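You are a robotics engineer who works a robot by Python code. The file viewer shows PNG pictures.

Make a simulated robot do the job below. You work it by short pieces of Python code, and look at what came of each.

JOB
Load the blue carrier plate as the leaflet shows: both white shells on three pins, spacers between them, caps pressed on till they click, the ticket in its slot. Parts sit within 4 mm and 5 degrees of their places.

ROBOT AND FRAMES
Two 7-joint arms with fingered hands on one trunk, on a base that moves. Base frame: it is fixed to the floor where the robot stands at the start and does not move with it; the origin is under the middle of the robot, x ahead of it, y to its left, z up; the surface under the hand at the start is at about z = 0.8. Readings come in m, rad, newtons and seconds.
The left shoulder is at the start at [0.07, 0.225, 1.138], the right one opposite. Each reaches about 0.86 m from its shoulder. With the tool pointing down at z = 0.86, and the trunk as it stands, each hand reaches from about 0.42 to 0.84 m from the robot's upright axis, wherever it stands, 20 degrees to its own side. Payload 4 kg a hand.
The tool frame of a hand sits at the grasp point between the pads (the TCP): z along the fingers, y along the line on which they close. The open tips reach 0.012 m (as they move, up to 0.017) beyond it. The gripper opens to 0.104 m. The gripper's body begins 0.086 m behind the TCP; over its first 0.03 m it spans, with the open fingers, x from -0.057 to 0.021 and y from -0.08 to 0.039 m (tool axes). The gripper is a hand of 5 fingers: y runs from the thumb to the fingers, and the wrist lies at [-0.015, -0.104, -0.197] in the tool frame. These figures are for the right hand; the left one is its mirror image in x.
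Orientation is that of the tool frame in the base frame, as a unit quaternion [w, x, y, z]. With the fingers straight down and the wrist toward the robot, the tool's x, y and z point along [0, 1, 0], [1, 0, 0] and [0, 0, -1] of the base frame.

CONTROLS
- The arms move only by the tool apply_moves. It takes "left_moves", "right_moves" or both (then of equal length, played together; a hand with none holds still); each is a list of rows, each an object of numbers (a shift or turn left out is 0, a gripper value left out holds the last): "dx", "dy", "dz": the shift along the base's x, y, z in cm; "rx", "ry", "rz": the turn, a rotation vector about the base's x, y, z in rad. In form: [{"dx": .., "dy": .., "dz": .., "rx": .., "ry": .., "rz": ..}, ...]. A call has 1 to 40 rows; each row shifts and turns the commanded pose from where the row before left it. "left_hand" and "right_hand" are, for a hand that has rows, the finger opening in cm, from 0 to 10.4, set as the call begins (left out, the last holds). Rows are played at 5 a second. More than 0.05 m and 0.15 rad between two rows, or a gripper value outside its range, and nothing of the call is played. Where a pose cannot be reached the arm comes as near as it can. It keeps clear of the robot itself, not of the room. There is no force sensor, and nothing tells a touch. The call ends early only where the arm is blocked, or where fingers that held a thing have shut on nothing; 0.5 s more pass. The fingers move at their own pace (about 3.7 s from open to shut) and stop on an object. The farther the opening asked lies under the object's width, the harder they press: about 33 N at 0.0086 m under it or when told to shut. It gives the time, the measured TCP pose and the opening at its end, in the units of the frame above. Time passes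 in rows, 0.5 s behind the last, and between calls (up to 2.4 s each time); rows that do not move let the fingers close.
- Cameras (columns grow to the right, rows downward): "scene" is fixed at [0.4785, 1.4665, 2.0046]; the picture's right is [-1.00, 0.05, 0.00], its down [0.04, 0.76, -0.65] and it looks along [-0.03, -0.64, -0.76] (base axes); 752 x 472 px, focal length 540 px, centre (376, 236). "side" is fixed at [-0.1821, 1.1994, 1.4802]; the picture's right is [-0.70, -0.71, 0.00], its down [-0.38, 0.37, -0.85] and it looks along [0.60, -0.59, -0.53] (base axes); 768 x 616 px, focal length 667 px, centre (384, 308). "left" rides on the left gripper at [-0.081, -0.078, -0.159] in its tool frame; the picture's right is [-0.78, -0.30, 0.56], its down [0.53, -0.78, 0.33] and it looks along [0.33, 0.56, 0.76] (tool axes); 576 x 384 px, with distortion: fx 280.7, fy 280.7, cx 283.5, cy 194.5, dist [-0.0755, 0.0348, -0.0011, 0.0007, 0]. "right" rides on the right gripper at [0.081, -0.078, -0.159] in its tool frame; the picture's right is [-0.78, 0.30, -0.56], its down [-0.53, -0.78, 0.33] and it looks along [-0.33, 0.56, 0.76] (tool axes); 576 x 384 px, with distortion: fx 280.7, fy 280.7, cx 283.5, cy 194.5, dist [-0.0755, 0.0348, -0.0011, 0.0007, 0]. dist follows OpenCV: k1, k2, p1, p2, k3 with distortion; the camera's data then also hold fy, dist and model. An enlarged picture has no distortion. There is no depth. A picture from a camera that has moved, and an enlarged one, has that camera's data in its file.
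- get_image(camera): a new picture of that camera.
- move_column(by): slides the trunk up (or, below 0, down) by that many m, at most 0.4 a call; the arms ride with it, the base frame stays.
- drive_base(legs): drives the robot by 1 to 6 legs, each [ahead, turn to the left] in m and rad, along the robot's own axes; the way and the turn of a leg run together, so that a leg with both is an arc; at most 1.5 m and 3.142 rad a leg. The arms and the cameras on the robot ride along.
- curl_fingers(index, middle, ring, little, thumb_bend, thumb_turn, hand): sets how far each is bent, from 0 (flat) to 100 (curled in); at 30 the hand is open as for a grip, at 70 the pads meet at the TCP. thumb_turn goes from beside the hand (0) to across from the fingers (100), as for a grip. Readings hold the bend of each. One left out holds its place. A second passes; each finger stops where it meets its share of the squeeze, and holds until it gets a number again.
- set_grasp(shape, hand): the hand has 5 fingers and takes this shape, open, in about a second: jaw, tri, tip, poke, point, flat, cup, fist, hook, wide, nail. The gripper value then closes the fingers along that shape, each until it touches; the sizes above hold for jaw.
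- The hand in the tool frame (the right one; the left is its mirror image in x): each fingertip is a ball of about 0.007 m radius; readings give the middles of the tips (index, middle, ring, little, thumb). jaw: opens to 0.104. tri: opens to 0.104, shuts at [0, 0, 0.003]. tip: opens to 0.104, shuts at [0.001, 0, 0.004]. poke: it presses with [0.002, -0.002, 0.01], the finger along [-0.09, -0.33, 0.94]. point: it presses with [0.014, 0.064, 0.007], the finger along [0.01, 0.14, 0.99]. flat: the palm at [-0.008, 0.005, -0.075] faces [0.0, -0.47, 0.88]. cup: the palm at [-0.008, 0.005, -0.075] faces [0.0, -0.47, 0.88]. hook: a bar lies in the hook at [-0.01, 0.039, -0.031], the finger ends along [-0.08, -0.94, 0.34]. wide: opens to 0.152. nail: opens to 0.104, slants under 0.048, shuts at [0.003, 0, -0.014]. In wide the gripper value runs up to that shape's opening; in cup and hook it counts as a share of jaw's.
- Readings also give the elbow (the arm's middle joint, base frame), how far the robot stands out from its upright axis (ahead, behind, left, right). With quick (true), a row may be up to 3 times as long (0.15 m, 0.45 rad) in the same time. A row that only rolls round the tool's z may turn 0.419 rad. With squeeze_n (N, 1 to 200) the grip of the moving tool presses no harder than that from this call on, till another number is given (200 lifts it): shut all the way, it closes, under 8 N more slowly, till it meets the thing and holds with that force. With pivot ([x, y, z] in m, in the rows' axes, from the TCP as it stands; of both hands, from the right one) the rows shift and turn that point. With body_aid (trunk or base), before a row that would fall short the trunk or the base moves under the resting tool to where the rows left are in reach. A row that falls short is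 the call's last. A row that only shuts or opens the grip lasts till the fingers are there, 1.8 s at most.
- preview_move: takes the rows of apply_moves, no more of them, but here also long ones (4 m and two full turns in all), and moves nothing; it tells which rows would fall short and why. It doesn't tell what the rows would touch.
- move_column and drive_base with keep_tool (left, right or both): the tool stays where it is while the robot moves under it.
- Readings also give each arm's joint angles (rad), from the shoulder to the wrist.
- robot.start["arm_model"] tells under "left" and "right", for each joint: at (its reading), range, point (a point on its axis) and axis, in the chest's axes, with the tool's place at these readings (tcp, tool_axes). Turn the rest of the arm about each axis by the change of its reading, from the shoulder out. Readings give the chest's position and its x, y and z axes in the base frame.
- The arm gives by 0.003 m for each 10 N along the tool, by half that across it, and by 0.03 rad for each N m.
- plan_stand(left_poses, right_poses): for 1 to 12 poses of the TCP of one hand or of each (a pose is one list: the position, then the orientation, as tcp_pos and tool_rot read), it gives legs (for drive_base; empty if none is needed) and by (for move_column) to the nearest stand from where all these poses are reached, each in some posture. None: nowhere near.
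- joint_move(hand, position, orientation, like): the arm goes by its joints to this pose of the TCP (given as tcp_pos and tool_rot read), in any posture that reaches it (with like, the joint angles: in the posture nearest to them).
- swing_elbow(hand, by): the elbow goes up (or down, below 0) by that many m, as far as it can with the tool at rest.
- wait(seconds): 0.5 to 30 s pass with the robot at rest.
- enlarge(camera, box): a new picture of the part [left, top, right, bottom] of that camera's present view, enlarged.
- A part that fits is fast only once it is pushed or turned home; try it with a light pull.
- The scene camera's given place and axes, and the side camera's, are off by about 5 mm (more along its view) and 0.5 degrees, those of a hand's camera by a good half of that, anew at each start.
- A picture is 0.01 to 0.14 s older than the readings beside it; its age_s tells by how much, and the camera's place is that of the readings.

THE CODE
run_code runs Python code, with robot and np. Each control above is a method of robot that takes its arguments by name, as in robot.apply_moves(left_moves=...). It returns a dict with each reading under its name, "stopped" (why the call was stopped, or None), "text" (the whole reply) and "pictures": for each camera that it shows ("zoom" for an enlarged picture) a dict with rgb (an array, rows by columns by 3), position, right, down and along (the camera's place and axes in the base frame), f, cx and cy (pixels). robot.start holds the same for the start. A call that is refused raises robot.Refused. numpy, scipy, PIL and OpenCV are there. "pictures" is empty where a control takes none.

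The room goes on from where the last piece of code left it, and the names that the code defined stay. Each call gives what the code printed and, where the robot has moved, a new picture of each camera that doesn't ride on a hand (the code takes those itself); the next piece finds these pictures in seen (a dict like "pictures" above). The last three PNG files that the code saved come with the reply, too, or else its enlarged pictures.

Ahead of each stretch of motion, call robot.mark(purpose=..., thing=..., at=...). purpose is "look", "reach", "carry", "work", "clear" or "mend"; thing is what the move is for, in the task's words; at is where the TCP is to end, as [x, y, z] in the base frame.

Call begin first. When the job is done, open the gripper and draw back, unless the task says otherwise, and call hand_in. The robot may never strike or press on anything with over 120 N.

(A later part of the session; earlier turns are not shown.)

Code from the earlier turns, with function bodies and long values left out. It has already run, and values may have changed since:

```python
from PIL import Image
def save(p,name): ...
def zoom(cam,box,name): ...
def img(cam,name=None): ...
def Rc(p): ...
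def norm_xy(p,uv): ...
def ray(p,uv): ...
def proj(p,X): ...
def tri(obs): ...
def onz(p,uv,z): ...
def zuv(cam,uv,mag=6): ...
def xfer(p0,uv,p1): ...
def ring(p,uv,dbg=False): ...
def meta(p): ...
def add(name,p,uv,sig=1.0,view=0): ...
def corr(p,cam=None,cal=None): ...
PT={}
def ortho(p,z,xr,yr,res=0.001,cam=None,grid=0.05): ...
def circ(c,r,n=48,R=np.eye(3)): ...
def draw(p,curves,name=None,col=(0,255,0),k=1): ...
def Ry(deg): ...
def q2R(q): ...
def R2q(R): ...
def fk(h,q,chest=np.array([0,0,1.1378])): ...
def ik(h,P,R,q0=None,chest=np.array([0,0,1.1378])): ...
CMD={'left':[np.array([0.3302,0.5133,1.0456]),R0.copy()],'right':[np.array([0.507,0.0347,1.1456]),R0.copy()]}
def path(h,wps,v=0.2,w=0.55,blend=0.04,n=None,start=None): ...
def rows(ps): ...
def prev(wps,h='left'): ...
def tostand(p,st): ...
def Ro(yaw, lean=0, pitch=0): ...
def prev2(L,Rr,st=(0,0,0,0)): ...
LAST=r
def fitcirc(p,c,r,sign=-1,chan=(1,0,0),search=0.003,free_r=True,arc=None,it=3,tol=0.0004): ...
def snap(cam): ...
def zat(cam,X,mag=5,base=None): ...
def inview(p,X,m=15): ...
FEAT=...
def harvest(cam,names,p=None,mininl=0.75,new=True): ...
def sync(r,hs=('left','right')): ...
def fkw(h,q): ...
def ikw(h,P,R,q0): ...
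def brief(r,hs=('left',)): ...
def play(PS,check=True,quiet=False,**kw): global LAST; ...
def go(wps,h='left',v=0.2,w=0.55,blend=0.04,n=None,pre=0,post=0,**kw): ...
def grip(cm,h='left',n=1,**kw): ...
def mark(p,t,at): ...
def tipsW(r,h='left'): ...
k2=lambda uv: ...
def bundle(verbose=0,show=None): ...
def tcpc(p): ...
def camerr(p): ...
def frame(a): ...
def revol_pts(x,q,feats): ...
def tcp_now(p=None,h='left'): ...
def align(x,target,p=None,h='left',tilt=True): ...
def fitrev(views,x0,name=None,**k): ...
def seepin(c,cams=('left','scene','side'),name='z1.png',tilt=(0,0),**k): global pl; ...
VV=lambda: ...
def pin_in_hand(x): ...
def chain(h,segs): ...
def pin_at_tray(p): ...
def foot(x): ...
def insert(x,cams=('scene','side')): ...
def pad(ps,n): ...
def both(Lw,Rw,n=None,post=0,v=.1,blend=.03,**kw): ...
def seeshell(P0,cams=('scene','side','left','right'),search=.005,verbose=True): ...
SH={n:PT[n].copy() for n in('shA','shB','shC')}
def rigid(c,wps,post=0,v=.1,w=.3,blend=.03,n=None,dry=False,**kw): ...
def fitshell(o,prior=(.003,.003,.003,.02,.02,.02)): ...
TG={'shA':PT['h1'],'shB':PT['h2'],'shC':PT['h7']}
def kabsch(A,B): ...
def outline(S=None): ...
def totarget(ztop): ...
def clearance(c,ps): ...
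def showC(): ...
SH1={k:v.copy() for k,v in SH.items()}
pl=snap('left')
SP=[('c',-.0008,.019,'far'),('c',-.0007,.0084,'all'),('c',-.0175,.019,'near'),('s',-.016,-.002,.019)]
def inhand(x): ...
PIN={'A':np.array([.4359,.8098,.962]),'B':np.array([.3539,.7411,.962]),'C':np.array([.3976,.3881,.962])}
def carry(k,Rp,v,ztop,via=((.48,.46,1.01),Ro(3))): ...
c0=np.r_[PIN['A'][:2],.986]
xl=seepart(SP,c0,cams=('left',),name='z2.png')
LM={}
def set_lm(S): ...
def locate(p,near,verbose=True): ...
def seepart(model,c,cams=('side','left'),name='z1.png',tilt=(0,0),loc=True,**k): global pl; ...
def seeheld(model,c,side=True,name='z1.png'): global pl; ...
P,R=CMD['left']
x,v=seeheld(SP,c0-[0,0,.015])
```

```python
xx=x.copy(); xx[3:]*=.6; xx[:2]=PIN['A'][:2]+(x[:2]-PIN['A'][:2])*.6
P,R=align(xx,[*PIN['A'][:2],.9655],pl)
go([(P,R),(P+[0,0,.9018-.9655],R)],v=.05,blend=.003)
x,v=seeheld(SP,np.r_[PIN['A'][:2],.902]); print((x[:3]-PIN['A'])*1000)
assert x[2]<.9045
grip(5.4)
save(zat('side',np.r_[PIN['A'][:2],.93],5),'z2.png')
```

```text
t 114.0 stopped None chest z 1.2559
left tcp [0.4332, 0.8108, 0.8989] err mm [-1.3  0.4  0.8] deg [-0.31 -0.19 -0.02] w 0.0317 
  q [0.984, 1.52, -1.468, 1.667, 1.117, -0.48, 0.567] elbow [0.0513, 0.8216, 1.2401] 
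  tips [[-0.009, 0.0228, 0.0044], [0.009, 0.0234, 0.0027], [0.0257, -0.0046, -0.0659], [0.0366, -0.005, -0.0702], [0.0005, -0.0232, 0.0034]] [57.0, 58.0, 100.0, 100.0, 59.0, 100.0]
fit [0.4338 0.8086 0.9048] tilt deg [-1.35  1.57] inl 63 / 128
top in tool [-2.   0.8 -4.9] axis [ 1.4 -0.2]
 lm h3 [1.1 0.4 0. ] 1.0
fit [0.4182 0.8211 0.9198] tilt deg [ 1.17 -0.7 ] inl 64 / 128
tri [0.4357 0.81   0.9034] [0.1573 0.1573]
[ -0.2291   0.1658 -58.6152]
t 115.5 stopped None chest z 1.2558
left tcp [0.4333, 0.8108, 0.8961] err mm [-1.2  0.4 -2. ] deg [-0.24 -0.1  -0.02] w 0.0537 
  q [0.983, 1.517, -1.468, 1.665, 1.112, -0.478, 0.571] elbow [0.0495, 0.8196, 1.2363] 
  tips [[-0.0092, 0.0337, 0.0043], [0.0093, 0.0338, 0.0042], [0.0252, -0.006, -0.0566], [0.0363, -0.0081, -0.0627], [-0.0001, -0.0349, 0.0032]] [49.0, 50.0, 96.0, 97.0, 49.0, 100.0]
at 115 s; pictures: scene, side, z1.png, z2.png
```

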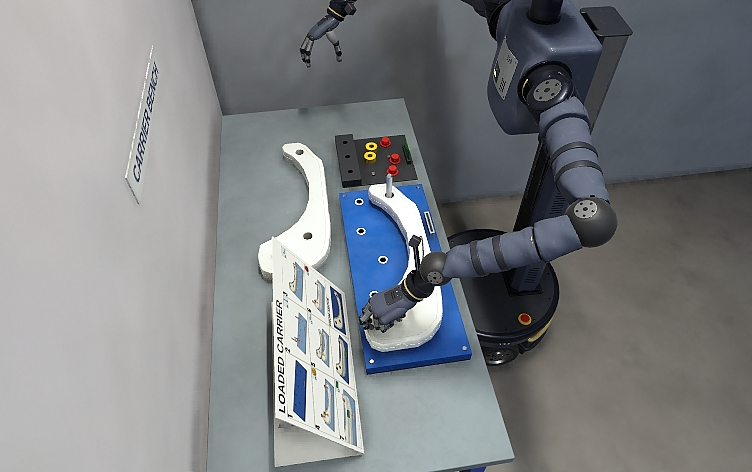

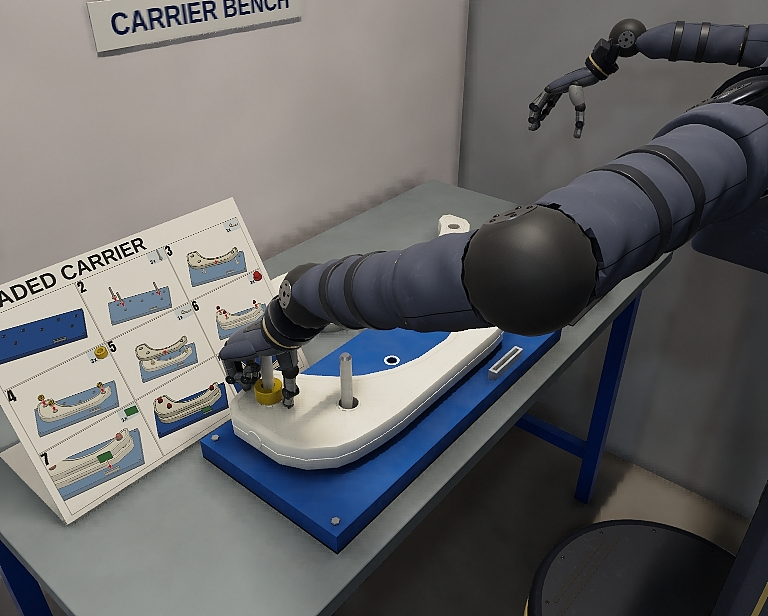

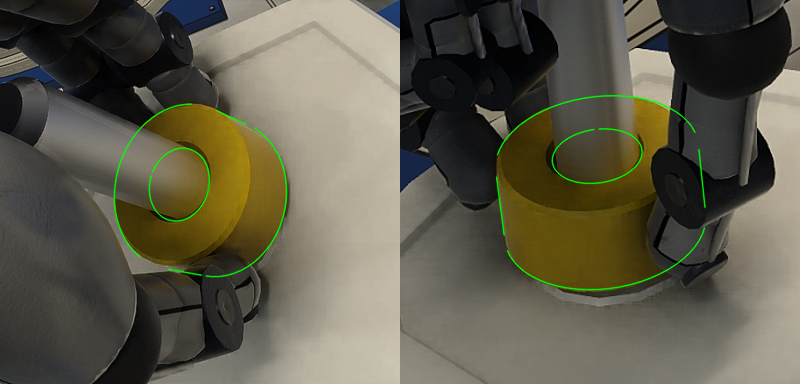

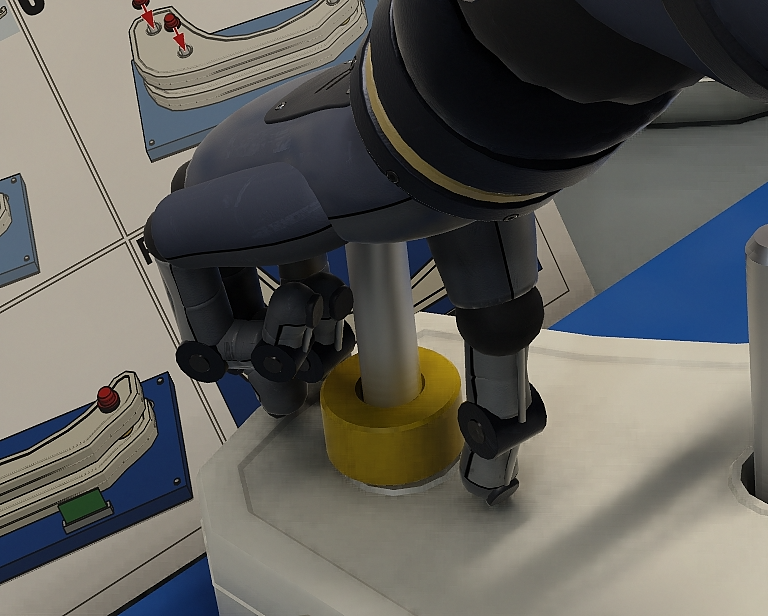

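```python
def holeB():
    X=SH['shB']; out=[]
    for cam in('side','left'):
        c_,r_,inl,uv=fitcirc(zat(cam,X,6 if cam=='side' else 3),X,**{**FEAT['shA'],'search':.005}); print(cam,np.round((c_-TG['shB'])*1000,1),round(r_,4),round(inl,2)); out.append(c_)
    return out[0]
holeB()
P,R=CMD['left']; mark('mend','white shell',P+[.004,-.0006,-.005])
go([(P+[0,0,-.005],R),(P+[.004,-.0006,-.005],R)],n=6,blend=.0005)
b=holeB()
```

```text
side [-3.2  0.6 51.9] 0.0137 0.8
left [-3.3  0.5 51.9] 0.0137 0.52
t 117.2 stopped None chest z 1.2574
left tcp [0.4378, 0.8087, 0.8951] err mm [-0.7 -1.1  2. ] deg [-0.34  0.13 -0.19] w 0.0553 
  q [0.983, 1.499, -1.464, 1.648, 1.124, -0.487, 0.559] elbow [0.0554, 0.817, 1.235] 
  tips [[-0.0092, 0.0337, 0.0043], [0.0093, 0.0338, 0.0042], [0.024, -0.0069, -0.0562], [0.0367, -0.0076, -0.0619], [0.0004, -0.0371, 0.0038]] [49.0, 50.0, 95.0, 96.0, 48.0, 100.0]
side [-3.2  0.6 51.9] 0.0138 0.8
left [-3.3 -1.  51.9] 0.0137 0.57
at 117 s; pictures: scene, side, 643_zoom.png, 646_zoom.png, 648_zoom.png
```

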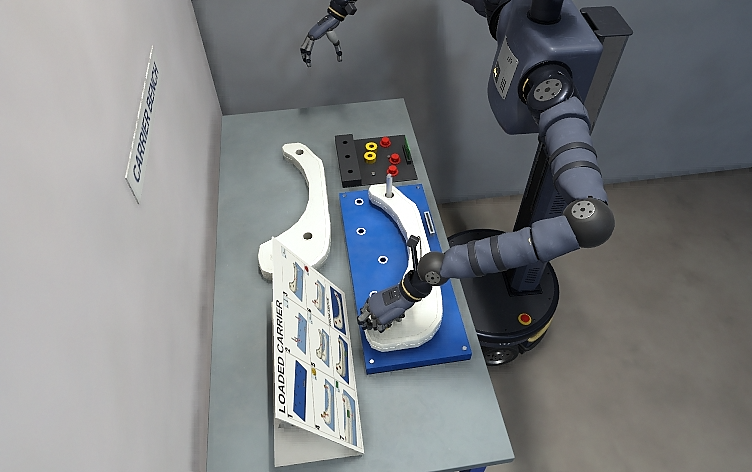

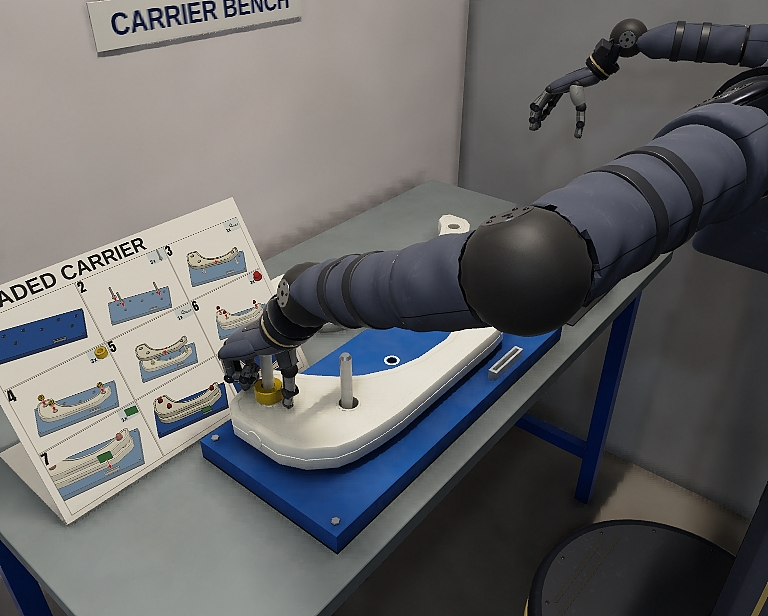

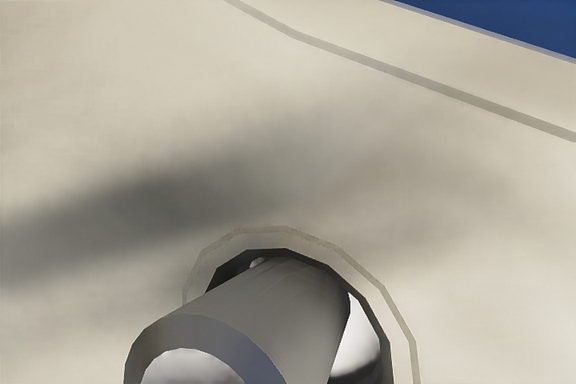

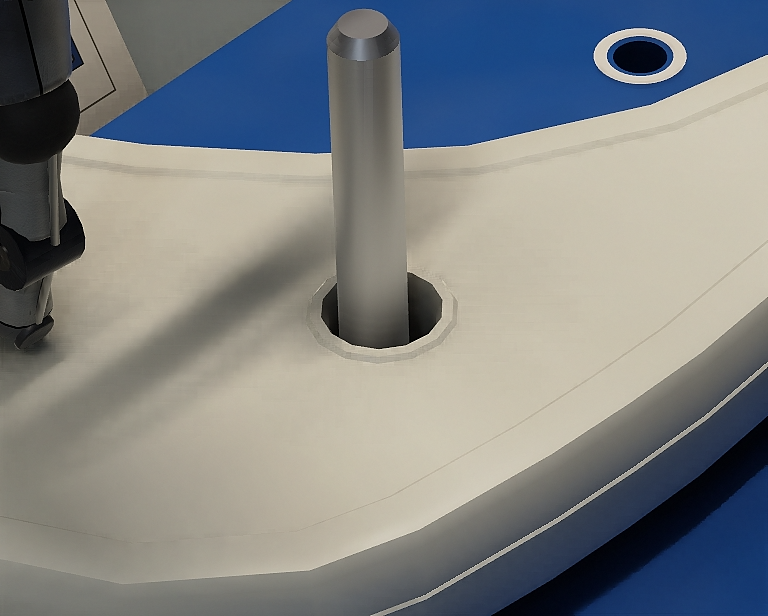

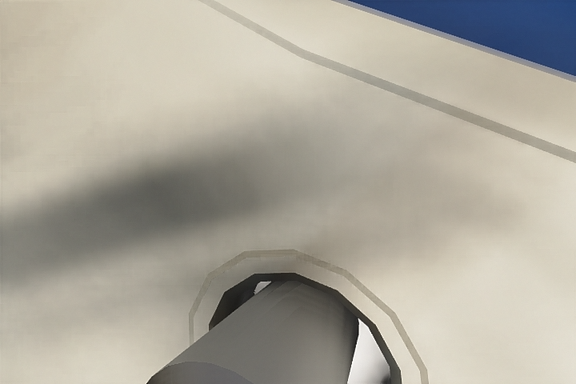

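```python
P,R=CMD['left']; mark('mend','white shell',P+[.0035,0,0])
go([(P+[.0035,0,0],R)],n=3)
b=holeB(); save(zat('side',np.r_[PIN['A'][:2],.90],6),'z2.png')
```

```text
t 118.2 stopped None chest z 1.2574
left tcp [0.4414, 0.8081, 0.8958] err mm [-0.6 -1.7  2.7] deg [-0.34  0.13 -0.19] w 0.0524 
  q [0.986, 1.491, -1.461, 1.641, 1.122, -0.494, 0.559] elbow [0.0596, 0.8188, 1.2333] 
  tips [[-0.0092, 0.0337, 0.0043], [0.0093, 0.0338, 0.0042], [0.024, -0.0069, -0.0562], [0.0367, -0.0076, -0.0619], [-0.0009, -0.0329, 0.0035]] [49.0, 50.0, 95.0, 96.0, 50.0, 100.0]
side [-3.2  0.6 51.9] 0.0138 0.8
left [-1.5  0.  51.9] 0.0132 0.53
at 118 s; pictures: scene, side, z2.png
```

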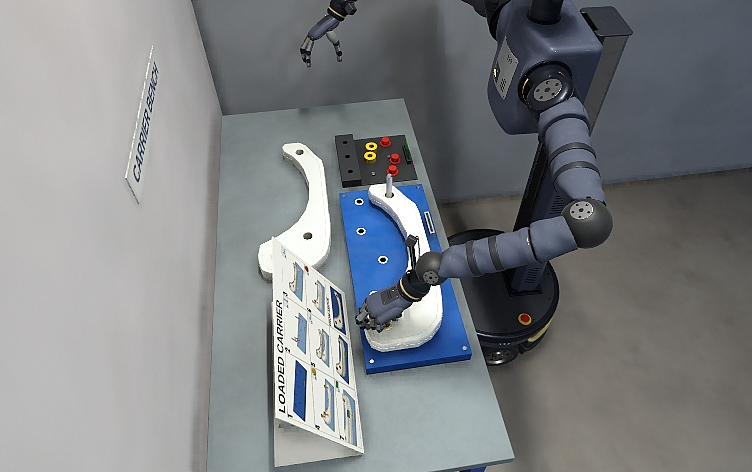

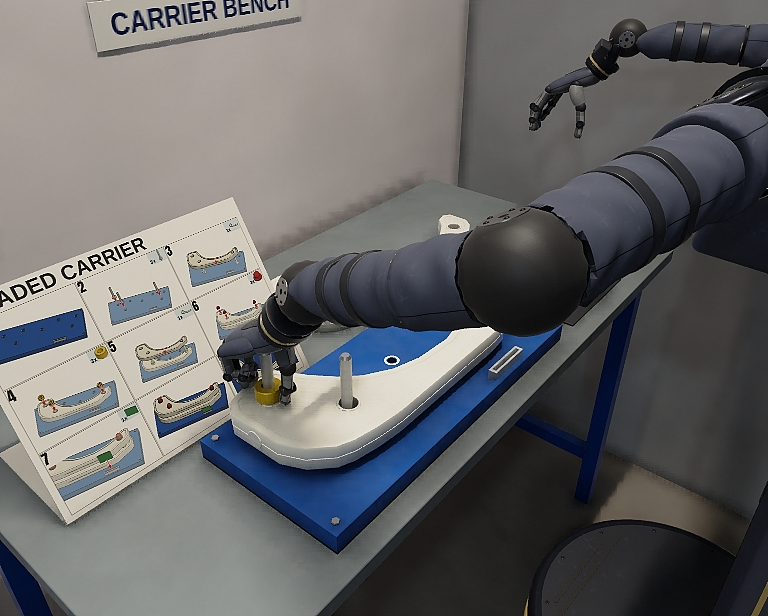

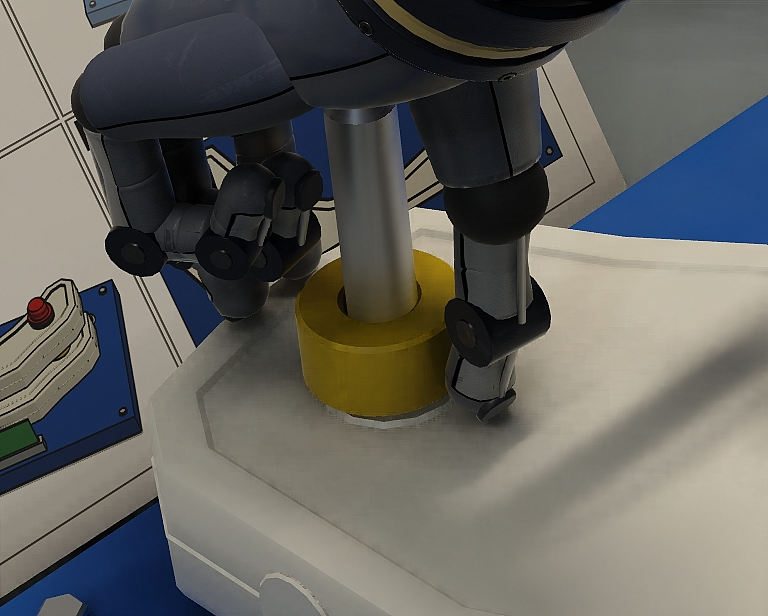

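```python
P,R=CMD['left']; Rp=Ro(5,0,-8); N0=np.array([.213,.710,.868])
mark('mend','white shell',N0+[.012,0,0])
ps=chain('left',[([(P+[-.001,0,.006],R),(P+[-.005,.001,.018],R)],dict(n=3,blend=.003)),
 ([(P+[-.005,.001,.12],R),((.26,.74,1.012),Ro(6,0,-4)),(N0+[-.005,0,.07],Rp),(N0,Rp)],dict(v=.17,blend=[.025,.04,.03]))])
play({'left':ps},left_hand=10.4)
print(tipsW(LAST)); b=holeB()
save(zat('side',[.28,.715,.88],4),'z1.png'); save(zat('scene',[.28,.715,.88],5),'z2.png'); save(snap('left'),'l.png')
```

```text
t 122.9 stopped None chest z 1.2572
left tcp [0.214, 0.7111, 0.8691] err mm [1.  1.1 1.1] deg [-0.1  -0.2   0.11] w 0.0959 
  q [1.714, 2.295, -2.478, 2.262, 0.405, -0.319, 0.654] elbow [-0.1834, 0.7351, 1.214] 
  tips [[-0.0091, 0.0582, 0.0026], [0.0077, 0.0589, 0.0033], [0.024, -0.0069, -0.0562], [0.0367, -0.0076, -0.0619], [0.0006, -0.059, 0.0007]] [30.0, 30.0, 95.0, 96.0, 35.0, 97.0]
[[0.2726 0.7072 0.8748]
 [0.2718 0.724  0.8742]
 [0.1971 0.7338 0.9237]
 [0.1944 0.7463 0.9292]
 [0.1559 0.7065 0.86  ]]
side [-3.2  0.6 51.9] 0.0138 0.8
left [-4.5 -0.4 51.9] 0.0136 0.78
at 125 s; pictures: scene, side, z1.png, z2.png, l.png
```

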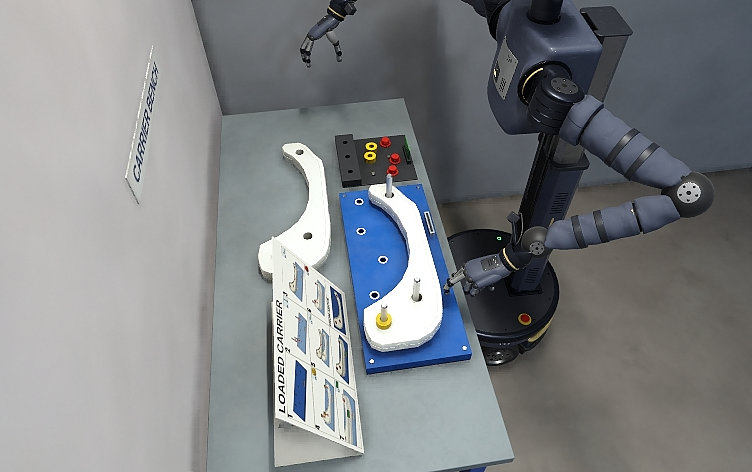

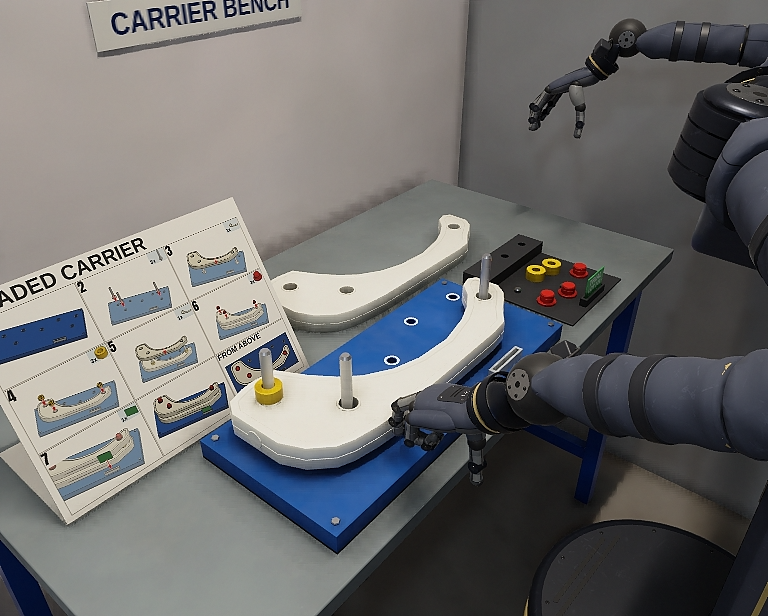

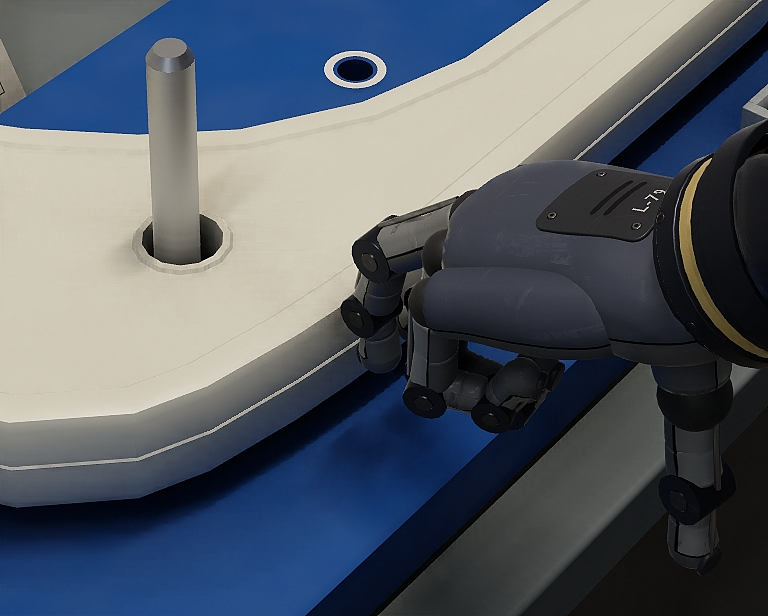

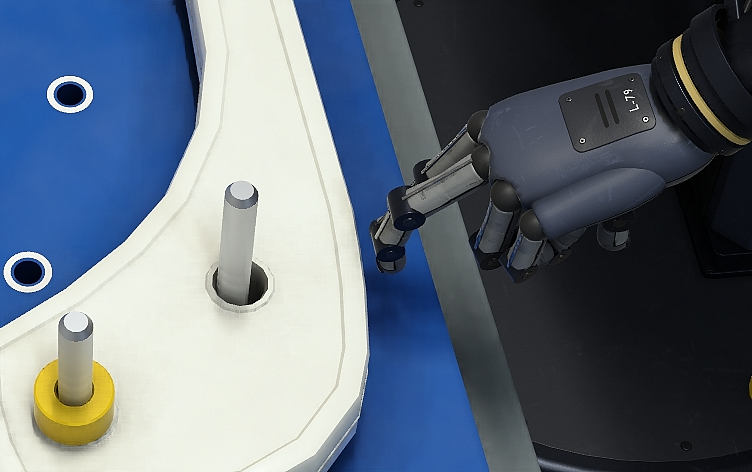

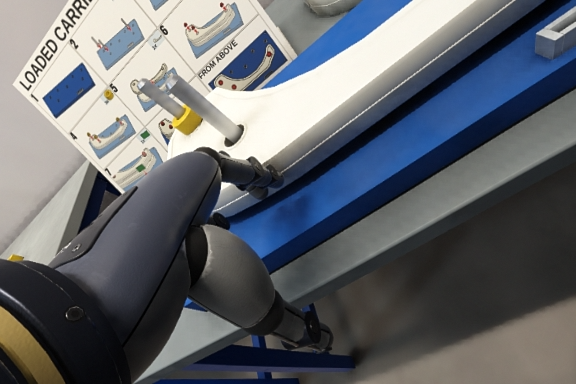

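```python
def shell_state(S=None):
    o=seeshell({k:SH[k] for k in (S or SH)},cams=('scene','side'),verbose=False); fitshell(o,(.005,.005,.0003,.001,.001,.02)); E={k:np.round((SH[k]-TG[k])*1000,1) for k in SH}; print(E); return E
P,R=CMD['left']
go([(P+[.012,0,0],R)],v=.02)
E=shell_state(['shB','shC'])
```

```text
t 128.2 stopped None chest z 1.2572
left tcp [0.2261, 0.7104, 0.8686] err mm [1.1 0.4 0.6] deg [-0.27 -0.37  0.26] w 0.0957 
  q [1.754, 2.269, -2.494, 2.251, 0.405, -0.347, 0.668] elbow [-0.1754, 0.742, 1.2073] 
  tips [[-0.0089, 0.0595, 0.0025], [0.0088, 0.0585, 0.0042], [0.024, -0.0069, -0.0562], [0.0367, -0.0076, -0.0619], [0.0006, -0.059, 0.0007]] [30.0, 30.0, 95.0, 96.0, 35.0, 97.0]
d [ 3.7 -0.6  0.1] [-0.08 -0.   -0.69] res [-0.1 -0.5  0.2 -0.1  0.2  1.  -0.1  0. ]
{'shA': array([0.4381, 0.8099, 0.8834]), 'shB': array([0.3554, 0.7412, 0.8835]), 'shC': array([0.3971, 0.3882, 0.8833])} tilt [ 0.06 -0.03]
{'shA': array([ 2. , -0.2, 51.7]), 'shB': array([ 1.6,  0.5, 51.8]), 'shC': array([-0.7,  0.1, 51.6])}
at 129 s; pictures: scene, side, 669_zoom.png, 670_zoom.png, 671_zoom.png
```

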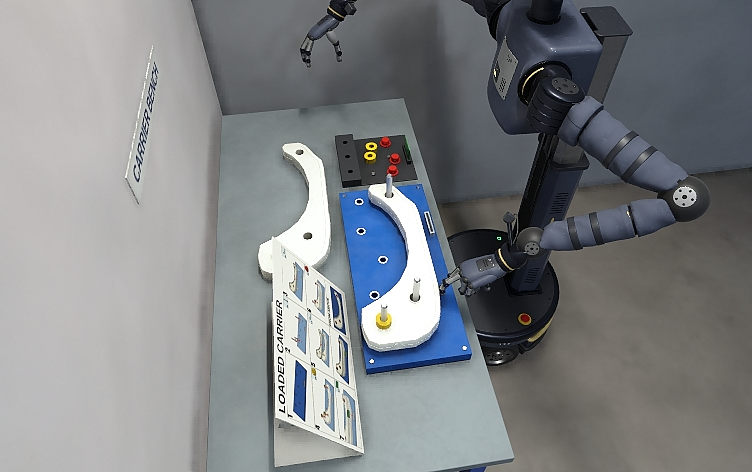

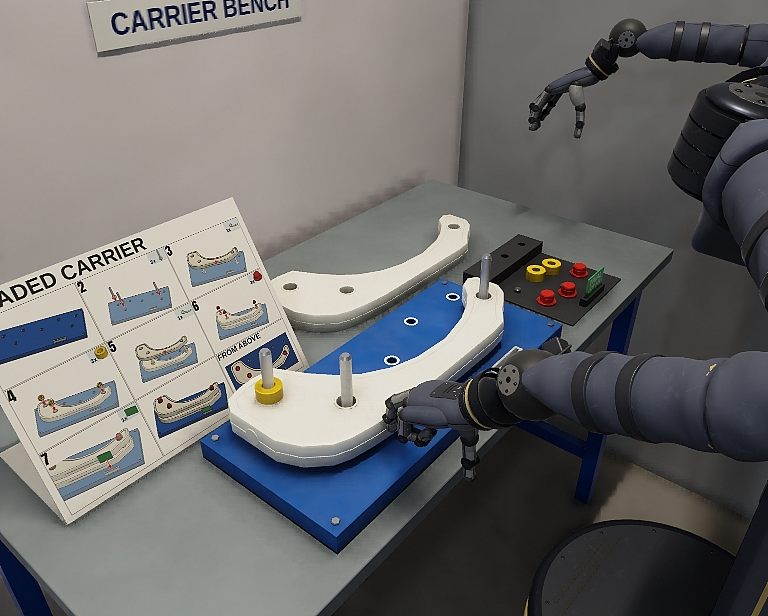

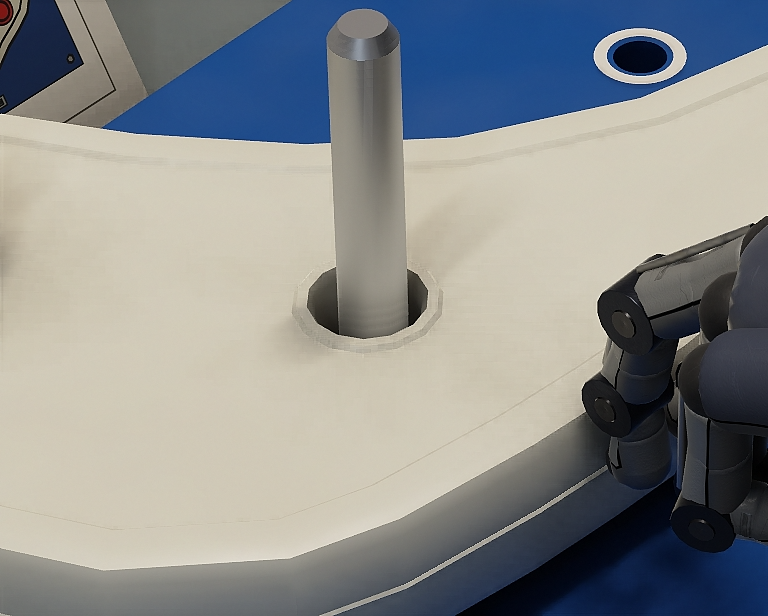

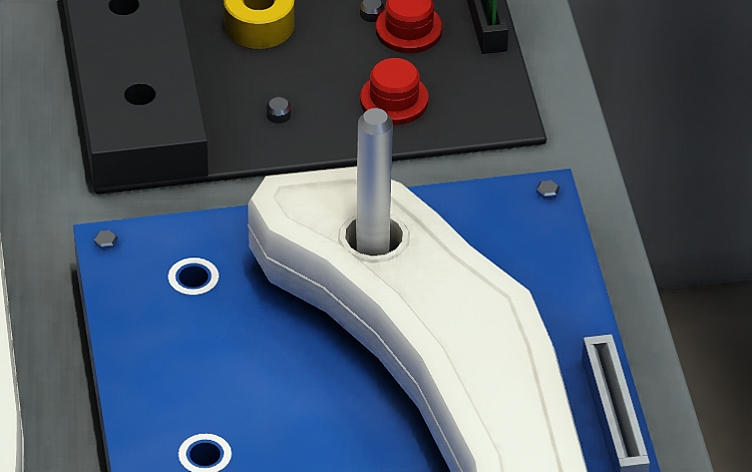

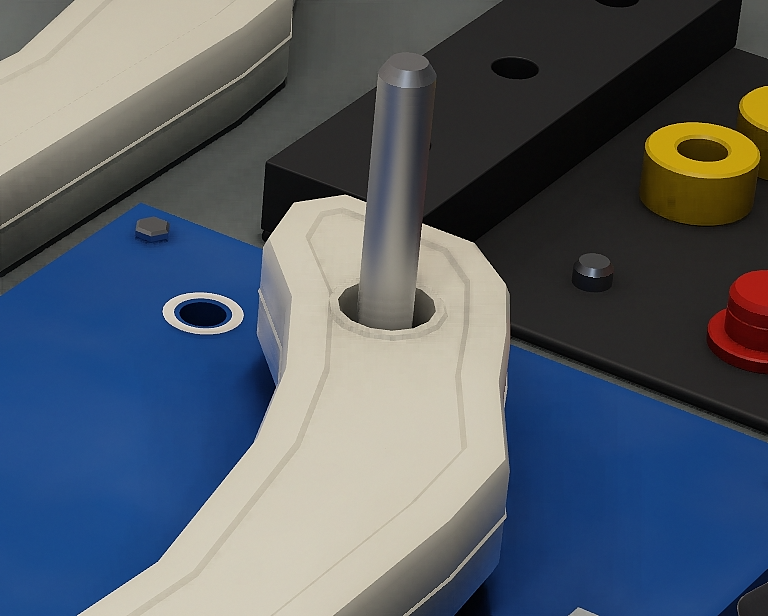

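```python
SH1={k:v.copy() for k,v in SH.items()}; set_lm({k:SH1[k] for k in('shB','shC')})
PINM=[('c',0,.0048,'all'),('s',-.05,-.005,.0078)]
for k in 'ABC':
    xx=fitrev([(zat(cam,PIN[k]-[0,0,.03],6),PINM) for cam in('scene','side')],np.r_[PIN[k],0,0],searches=(.0015,.001,.0007)); PIN[k]=np.r_[xx[:2],.962]
P,R=CMD['left']; s=PT['s3']; g=np.r_[s[:2],.8195]; Rg=Ro(-10); mark('reach','spacer',g)
ps=chain('left',[([(P+[-.012,0,.004],R),(P+[-.012,0,.135],R),((.41,.64,1.01),Ro(0)),((.48,.40,1.0),Ro(-6)),(g+[0,0,.13],Rg),(g+[0,0,.028],Rg)],dict(v=.17,blend=[.006,.03,.1,.1,.06]))])
play({'left':ps+ps[-1:]},left_hand=5.2)
pl=snap('left'); camerr(pl); save(pl,'l.png')
c_,r_,inl,uv=fitcirc(zat('left',s,3,pl),s,.0084,1,(.5,.5,0),search=.003,tol=.0002); print((c_-s)*1000,r_,inl,(c_-tcpc(pl)[0])*1000)
```

```text
fit [0.4365 0.8093 0.962 ] tilt deg [ 1.05 -0.76] inl 127 / 208
fit [0.3536 0.7413 0.9626] tilt deg [-0.72  0.61] inl 127 / 208
fit [0.397  0.3884 0.9619] tilt deg [-2.28  2.48] inl 137 / 208
t 139.1 stopped None chest z 1.2567
left tcp [0.4369, 0.105, 0.8493] err mm [ 0.1 -0.3  1.8] deg [-0.34 -0.13 -0.23] w 0.0525 
  q [0.972, -0.11, -1.618, 1.442, 0.337, -1.395, 1.428] elbow [0.3098, 0.4493, 1.0726] 
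  tips [[-0.0091, 0.0325, 0.0039], [0.0086, 0.034, 0.0044], [0.024, -0.0069, -0.0562], [0.0361, -0.0081, -0.0624], [-0.0004, -0.0338, 0.0035]] [50.0, 50.0, 95.0, 96.0, 51.0, 100.0]
cam tcp [0.4377 0.1052 0.8495] err mm [ 0.9 -0.1  2. ] deg [-0.2  -0.16 -0.14]
[1.1972 0.0677 0.    ] 0.008418259346128762 1.0 [  0.2901   0.1688 -26.2331]
at 139 s; pictures: scene, side, l.png
```

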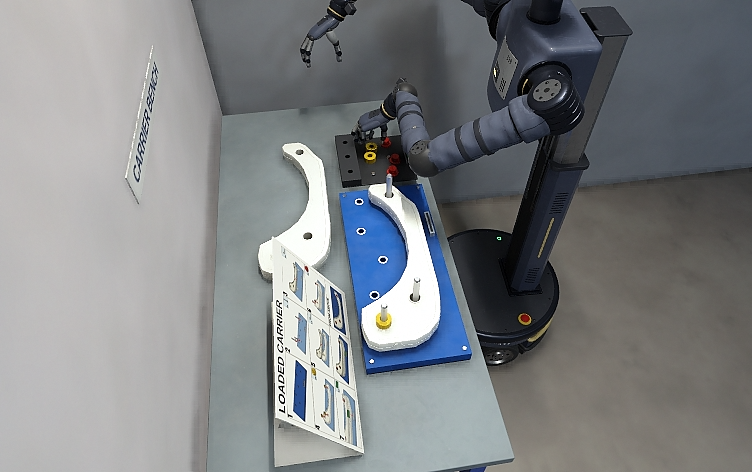

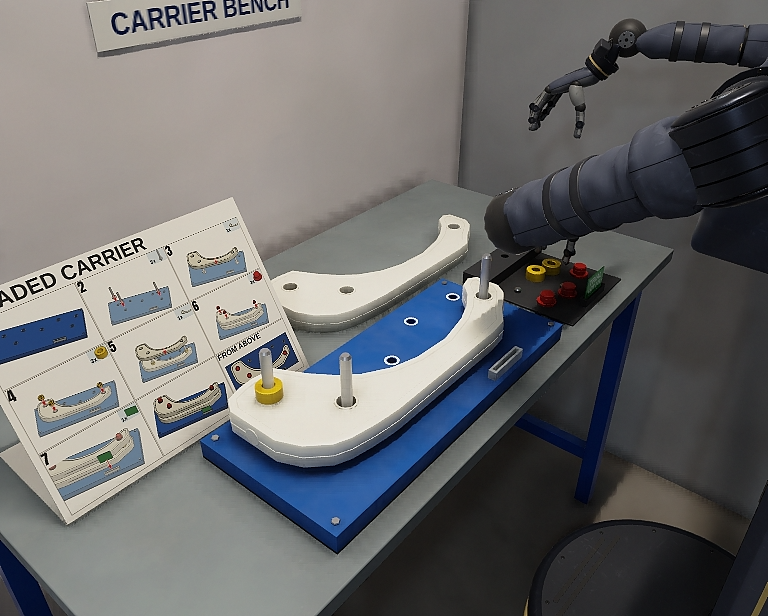

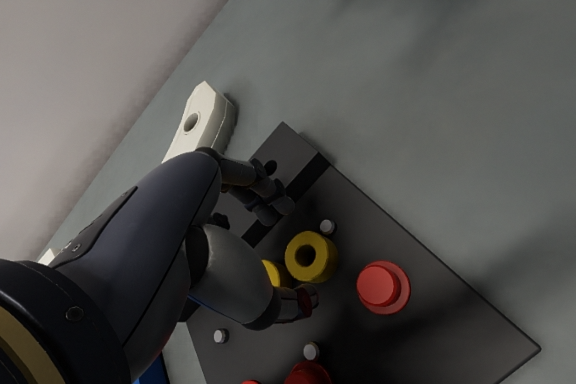

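```python
PIN={'A':np.array([.4361,.8096,.962]),'B':np.array([.3539,.7410,.962]),'C':np.array([.3974,.3882,.962])}
go([(g+[0,.0004,-.0003],Rg)],v=.06)
grip(2.8,squeeze_n=10)
assert .03<LAST['left_gripper_width']<.04
x,v=seeheld(SP,s,side=False,name='z2.png')
mark('carry','spacer',[*PIN['B'][:2],.899])
carry('B',Ro(5),np.array([-.0008,.0017,-.0035]),.986,via=((.48,.44,1.01),Ro(-3)))
c0=np.r_[PIN['B'][:2],.986]
x,v=seeheld(SP,c0); print((x[:3]-c0)*1000,np.degrees(x[3:]))
```

```text
t 140.4 stopped None chest z 1.2583
left tcp [0.4366, 0.1062, 0.8207] err mm [-0.2  0.5  1.5] deg [-0.29 -0.54 -0.39] w 0.0516 
  q [0.885, -0.113, -1.597, 1.377, 0.248, -1.342, 1.395] elbow [0.2919, 0.446, 1.0496] 
  tips [[-0.0091, 0.0325, 0.0039], [0.0082, 0.0307, 0.0036], [0.024, -0.0069, -0.0562], [0.0361, -0.0081, -0.0624], [-0.0004, -0.0338, 0.0035]] [50.0, 51.0, 95.0, 96.0, 51.0, 100.0]
t 142.2 stopped None chest z 1.2586
left tcp [0.4383, 0.1061, 0.8192] err mm [1.5 0.4 0. ] deg [-0.42 -0.21 -0.14] w 0.033 
  q [0.885, -0.112, -1.597, 1.377, 0.251, -1.342, 1.395] elbow [0.2919, 0.446, 1.0496] 
  tips [[-0.0085, 0.0238, 0.004], [0.0073, 0.0216, 0.003], [0.0251, -0.0053, -0.065], [0.0369, -0.0059, -0.07], [0.0, -0.0234, 0.0029]] [57.0, 59.0, 100.0, 100.0, 57.0, 100.0]
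fit [0.4373 0.1038 0.8262] tilt deg [1.76 0.33] inl 116 / 128
top in tool [-2.6  0.5 -6.5] axis [0.5 1.9]
t 148.5 stopped None chest z 1.2578
left tcp [0.3523, 0.7397, 0.9834] err mm [ 0.2 -1.9  0.9] deg [ 0.01 -0.32  0.11] w 0.0313 
  q [0.962, 1.834, -1.347, 2.149, 1.086, -0.604, 0.653] elbow [-0.0379, 0.8114, 1.2979] 
  tips [[-0.0085, 0.0238, 0.004], [0.009, 0.0207, 0.0045], [0.0247, -0.0037, -0.0662], [0.0372, -0.0061, -0.0703], [0.0, -0.0234, 0.0029]] [57.0, 59.0, 100.0, 100.0, 58.0, 100.0]
fit [0.3527 0.7375 0.9894] tilt deg [1.56 0.13] inl 117 / 128
top in tool [-2.6  0.6 -6.4] axis [-0.   1.8]
 lm shB [-0.1  0.5  0. ] 0.77
 lm h3 [-0.1  0.3  0. ] 1.0
 lm h4 [-0.2  0.2  0. ] 1.0
fit [0.3238 0.7643 1.0154] tilt deg [4.   0.85] inl 100 / 128
tri [0.3534 0.7387 0.9881] [0.1386 0.1386]
[-0.533  -2.3062  2.1281] [2.3766 0.3721]
at 149 s; pictures: scene, side, z2.png, z1.png
```

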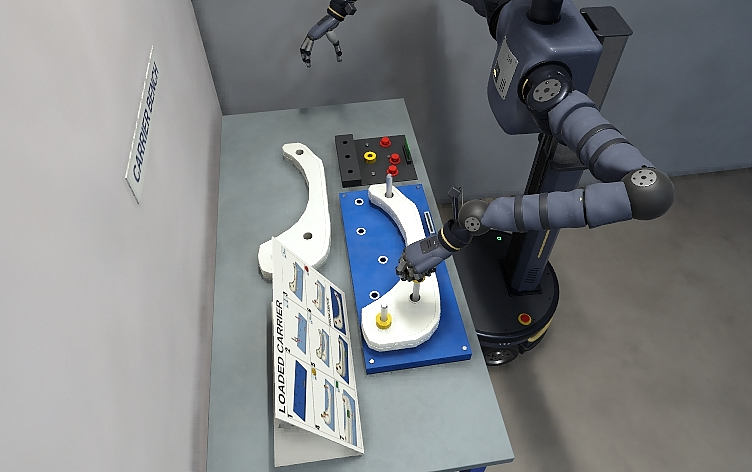

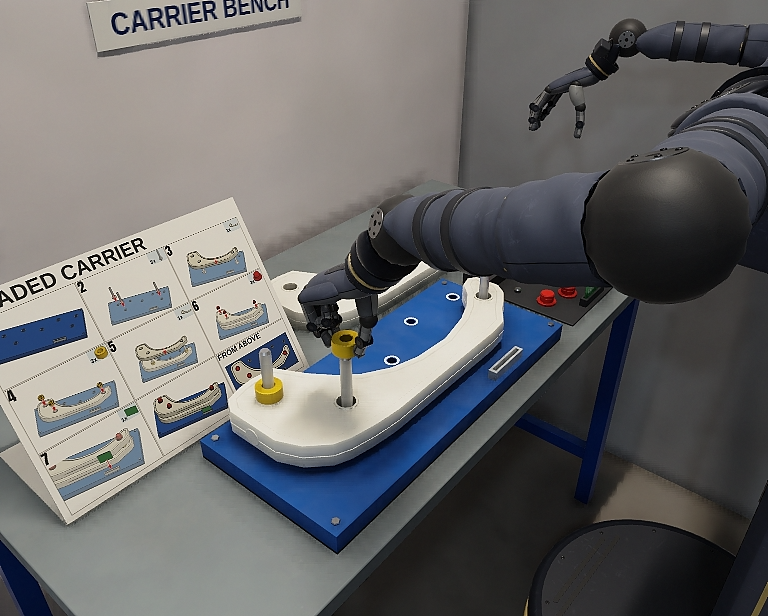

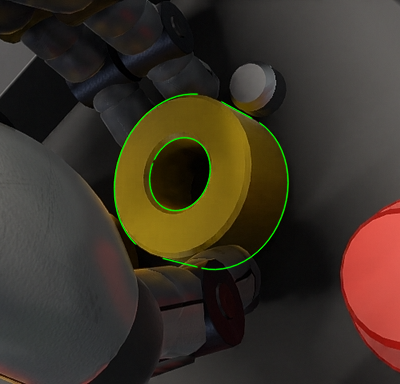

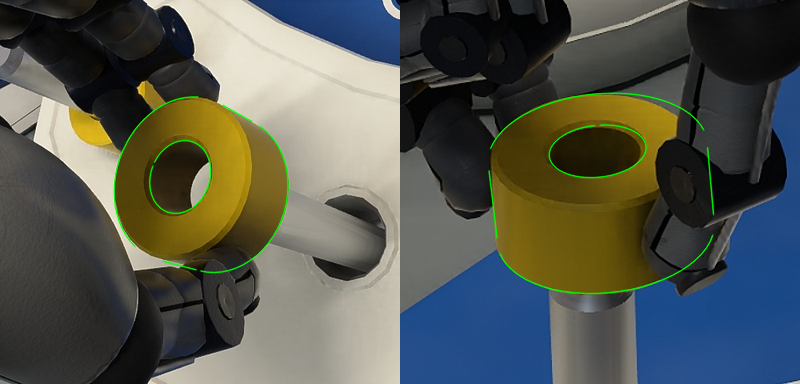

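```python
def thread(k,x,side=True,gain=.8):
    t=PIN[k][:2]; xx=x.copy(); xx[:2]=t+(x[:2]-t)*gain
    z0=LAST['left_tcp_pos'][2]-CMD['left'][0][2]
    P,R=align(xx,[*t,.983],pl)
    go([(P,R),(P-[0,0,.011],R)],v=.018,blend=.001)
    x,v=seeheld(SP,np.r_[t,.972],side=side); print((x[:3]-PIN[k])*1000,np.degrees(x[3:]))
    assert x[2]<.9755 and np.linalg.norm(x[:2]-t)<.002 and np.abs(x[3:]).max()<.045
    P,R=CMD['left']; P=P+np.r_[(t-x[:2])*.5,0]
    go([(P-[0,0,.006],R),(P+[0,0,.9012-x[2]],R)],v=.05,blend=.003)
    x,v=seeheld(SP,np.r_[t,.902],side=side,name='z2.png'); print((x[:3]-PIN[k])*1000); return x
x[3:]=np.radians([1.5,.2])
x=thread('B',x)
```

```text
t 150.1 stopped None chest z 1.2578
left tcp [0.3533, 0.7439, 0.9671] err mm [0.6 0.4 0.8] deg [-0.28 -0.29  0.02] w 0.0315 
  q [0.951, 1.824, -1.403, 2.131, 0.993, -0.531, 0.717] elbow [-0.0304, 0.8082, 1.2941] 
  tips [[-0.0089, 0.0228, 0.0036], [0.0088, 0.0218, 0.0033], [0.0247, -0.0037, -0.0662], [0.0372, -0.0061, -0.0703], [0.0, -0.0234, 0.0029]] [58.0, 59.0, 100.0, 100.0, 58.0, 100.0]
fit [0.3545 0.7402 0.9728] tilt deg [-0.18  1.61] inl 121 / 128
top in tool [-2.4  0.6 -6.2] axis [1.3 1.7]
 lm shB [-1.1  1.3  0. ] 0.78
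 lm h3 [-1.   1.2  0. ] 1.0
 lm h4 [-1.   0.9  0. ] 1.0
fit [0.349 0.747 0.977] tilt deg [-0.72  1.62] inl 92 / 128
tri [0.3542 0.7422 0.9717] [0.2625 0.2625]
[0.3419 1.2475 9.671 ] [-0.3596  1.6151]
t 152.2 stopped None chest z 1.2579
left tcp [0.3535, 0.7432, 0.898] err mm [1.  0.3 2.1] deg [-0.36 -0.37  0.1 ] w 0.0318 
  q [0.93, 1.707, -1.578, 2.035, 0.639, -0.422, 1.0] elbow [-0.0013, 0.8199, 1.2719] 
  tips [[-0.0089, 0.0228, 0.0036], [0.0088, 0.0218, 0.0033], [0.0247, -0.0037, -0.0662], [0.0372, -0.0061, -0.0703], [0.0, -0.0234, 0.0029]] [58.0, 59.0, 100.0, 100.0, 58.0, 100.0]
fit [0.3504 0.7386 0.9092] tilt deg [1.64 1.93] inl 66 / 128
top in tool [ -4.2  -1.5 -10.1] axis [1.6 3.6]
 lm h3 [-0.2 -0.3  0. ] 1.0
 lm h4 [0.1 0.1 0. ] 1.0
fit [0.3476 0.737  0.9103] tilt deg [-8.96  1.41] inl 32 / 128
tri [0.3485 0.7371 0.9106] [0.9706 0.9706]
[ -5.3619  -3.9205 -51.4409]
at 152 s; pictures: scene, side, z1.png, z2.png
```

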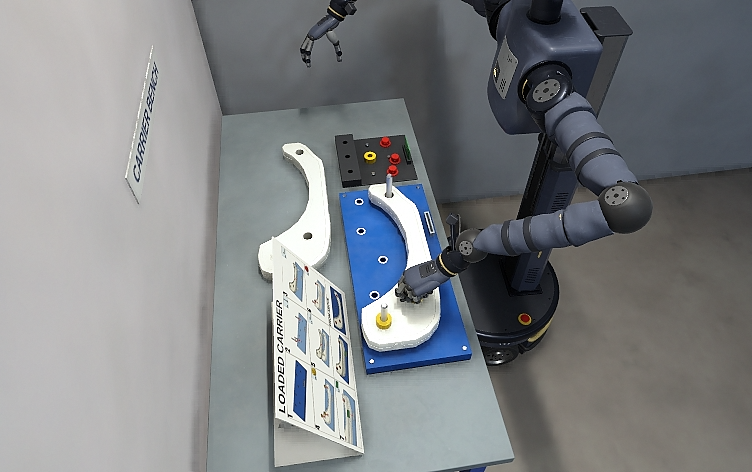

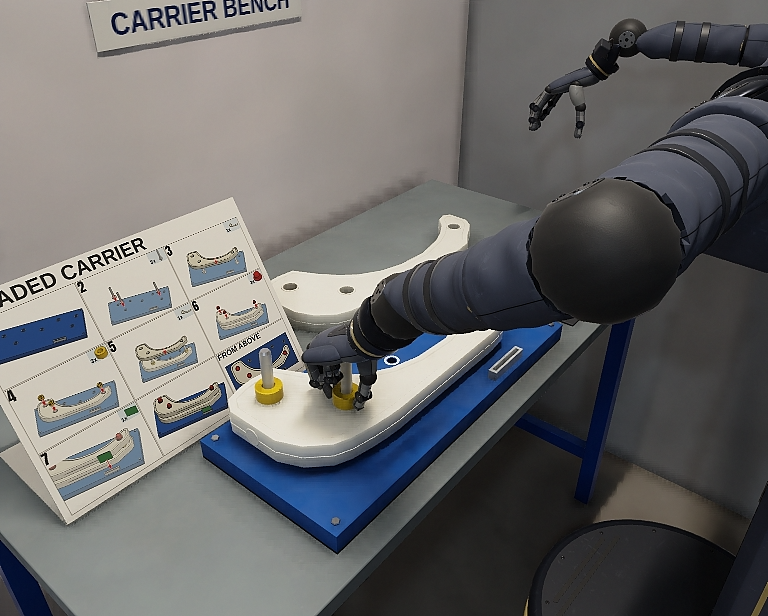

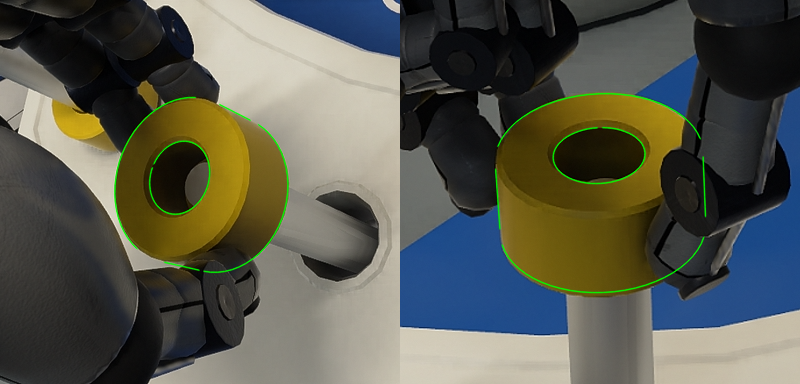

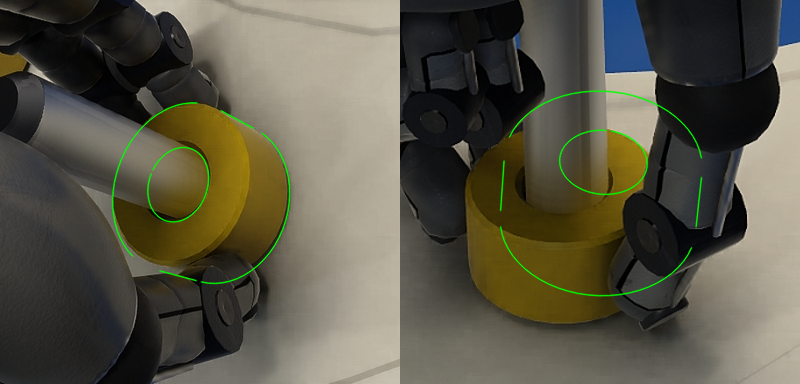

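```python
P,R=CMD['left']; mark('clear','spacer',P+[0,0,.11])
grip(5.0,quiet=True)
s=PT['s2']; g=np.r_[s[:2],.8195]; Rg=Ro(-50); mark('reach','spacer',g)
ps=chain('left',[([(P+[0,0,.115],R),((.48,.44,1.005),Ro(-22)),(g+[0,0,.13],Rg),(g+[0,0,.028],Rg)],dict(v=.19,blend=[.025,.12,.06]))])
play({'left':ps+ps[-1:]})
pl=snap('left'); camerr(pl); save(pl,'l.png')
c_,r_,inl,uv=fitcirc(zat('left',s,3,pl),s,.0084,1,(.5,.5,0),search=.003,tol=.0002); print((c_-s)*1000,r_,inl,(c_-tcpc(pl)[0])*1000)
SPD=[('c',-.0008,.019,(90,140)),('c',-.0008,.019,(220,270)),('c',-.0175,.019,'near'),('s',-.016,-.002,.019),('c',-.0004,.0186,'near')]
for k in 'AB': fitrev([(zat(cam,np.r_[PIN[k][:2],.9],6),SPD) for cam in('scene','side')],np.r_[PIN[k][:2],.9015,0,0],searches=(.002,.001,.0007),name='z%s.png'%k)
```

```text
t 158.9 stopped None chest z 1.2584
left tcp [0.443, 0.1527, 0.8472] err mm [-0.2  1.4 -0.3] deg [-0.29  0.14 -0.12] w 0.0507 
  q [0.97, 0.171, -1.522, 1.571, 0.637, -0.948, 0.597] elbow [0.3056, 0.5407, 1.0699] 
  tips [[-0.0091, 0.0317, 0.0042], [0.0092, 0.0322, 0.0041], [0.0255, -0.0076, -0.0564], [0.036, -0.0079, -0.0621], [-0.0001, -0.0337, 0.0021]] [51.0, 51.0, 95.0, 96.0, 50.0, 100.0]
cam tcp [0.4434 0.1524 0.848 ] err mm [0.2 1.  0.5] deg [-0.26  0.13 -0.  ]
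[0.1324 0.2318 0.    ] 0.008457368086888135 0.7777777777777778 [ -0.1108  -0.7991 -24.6963]
fit [0.4364 0.8097 0.9023] tilt deg [ 0.47 -0.41] inl 142 / 172
fit [0.3545 0.7412 0.9021] tilt deg [ 0.7  -0.58] inl 143 / 172
at 159 s; pictures: scene, side, l.png, zA.png, zB.png
```

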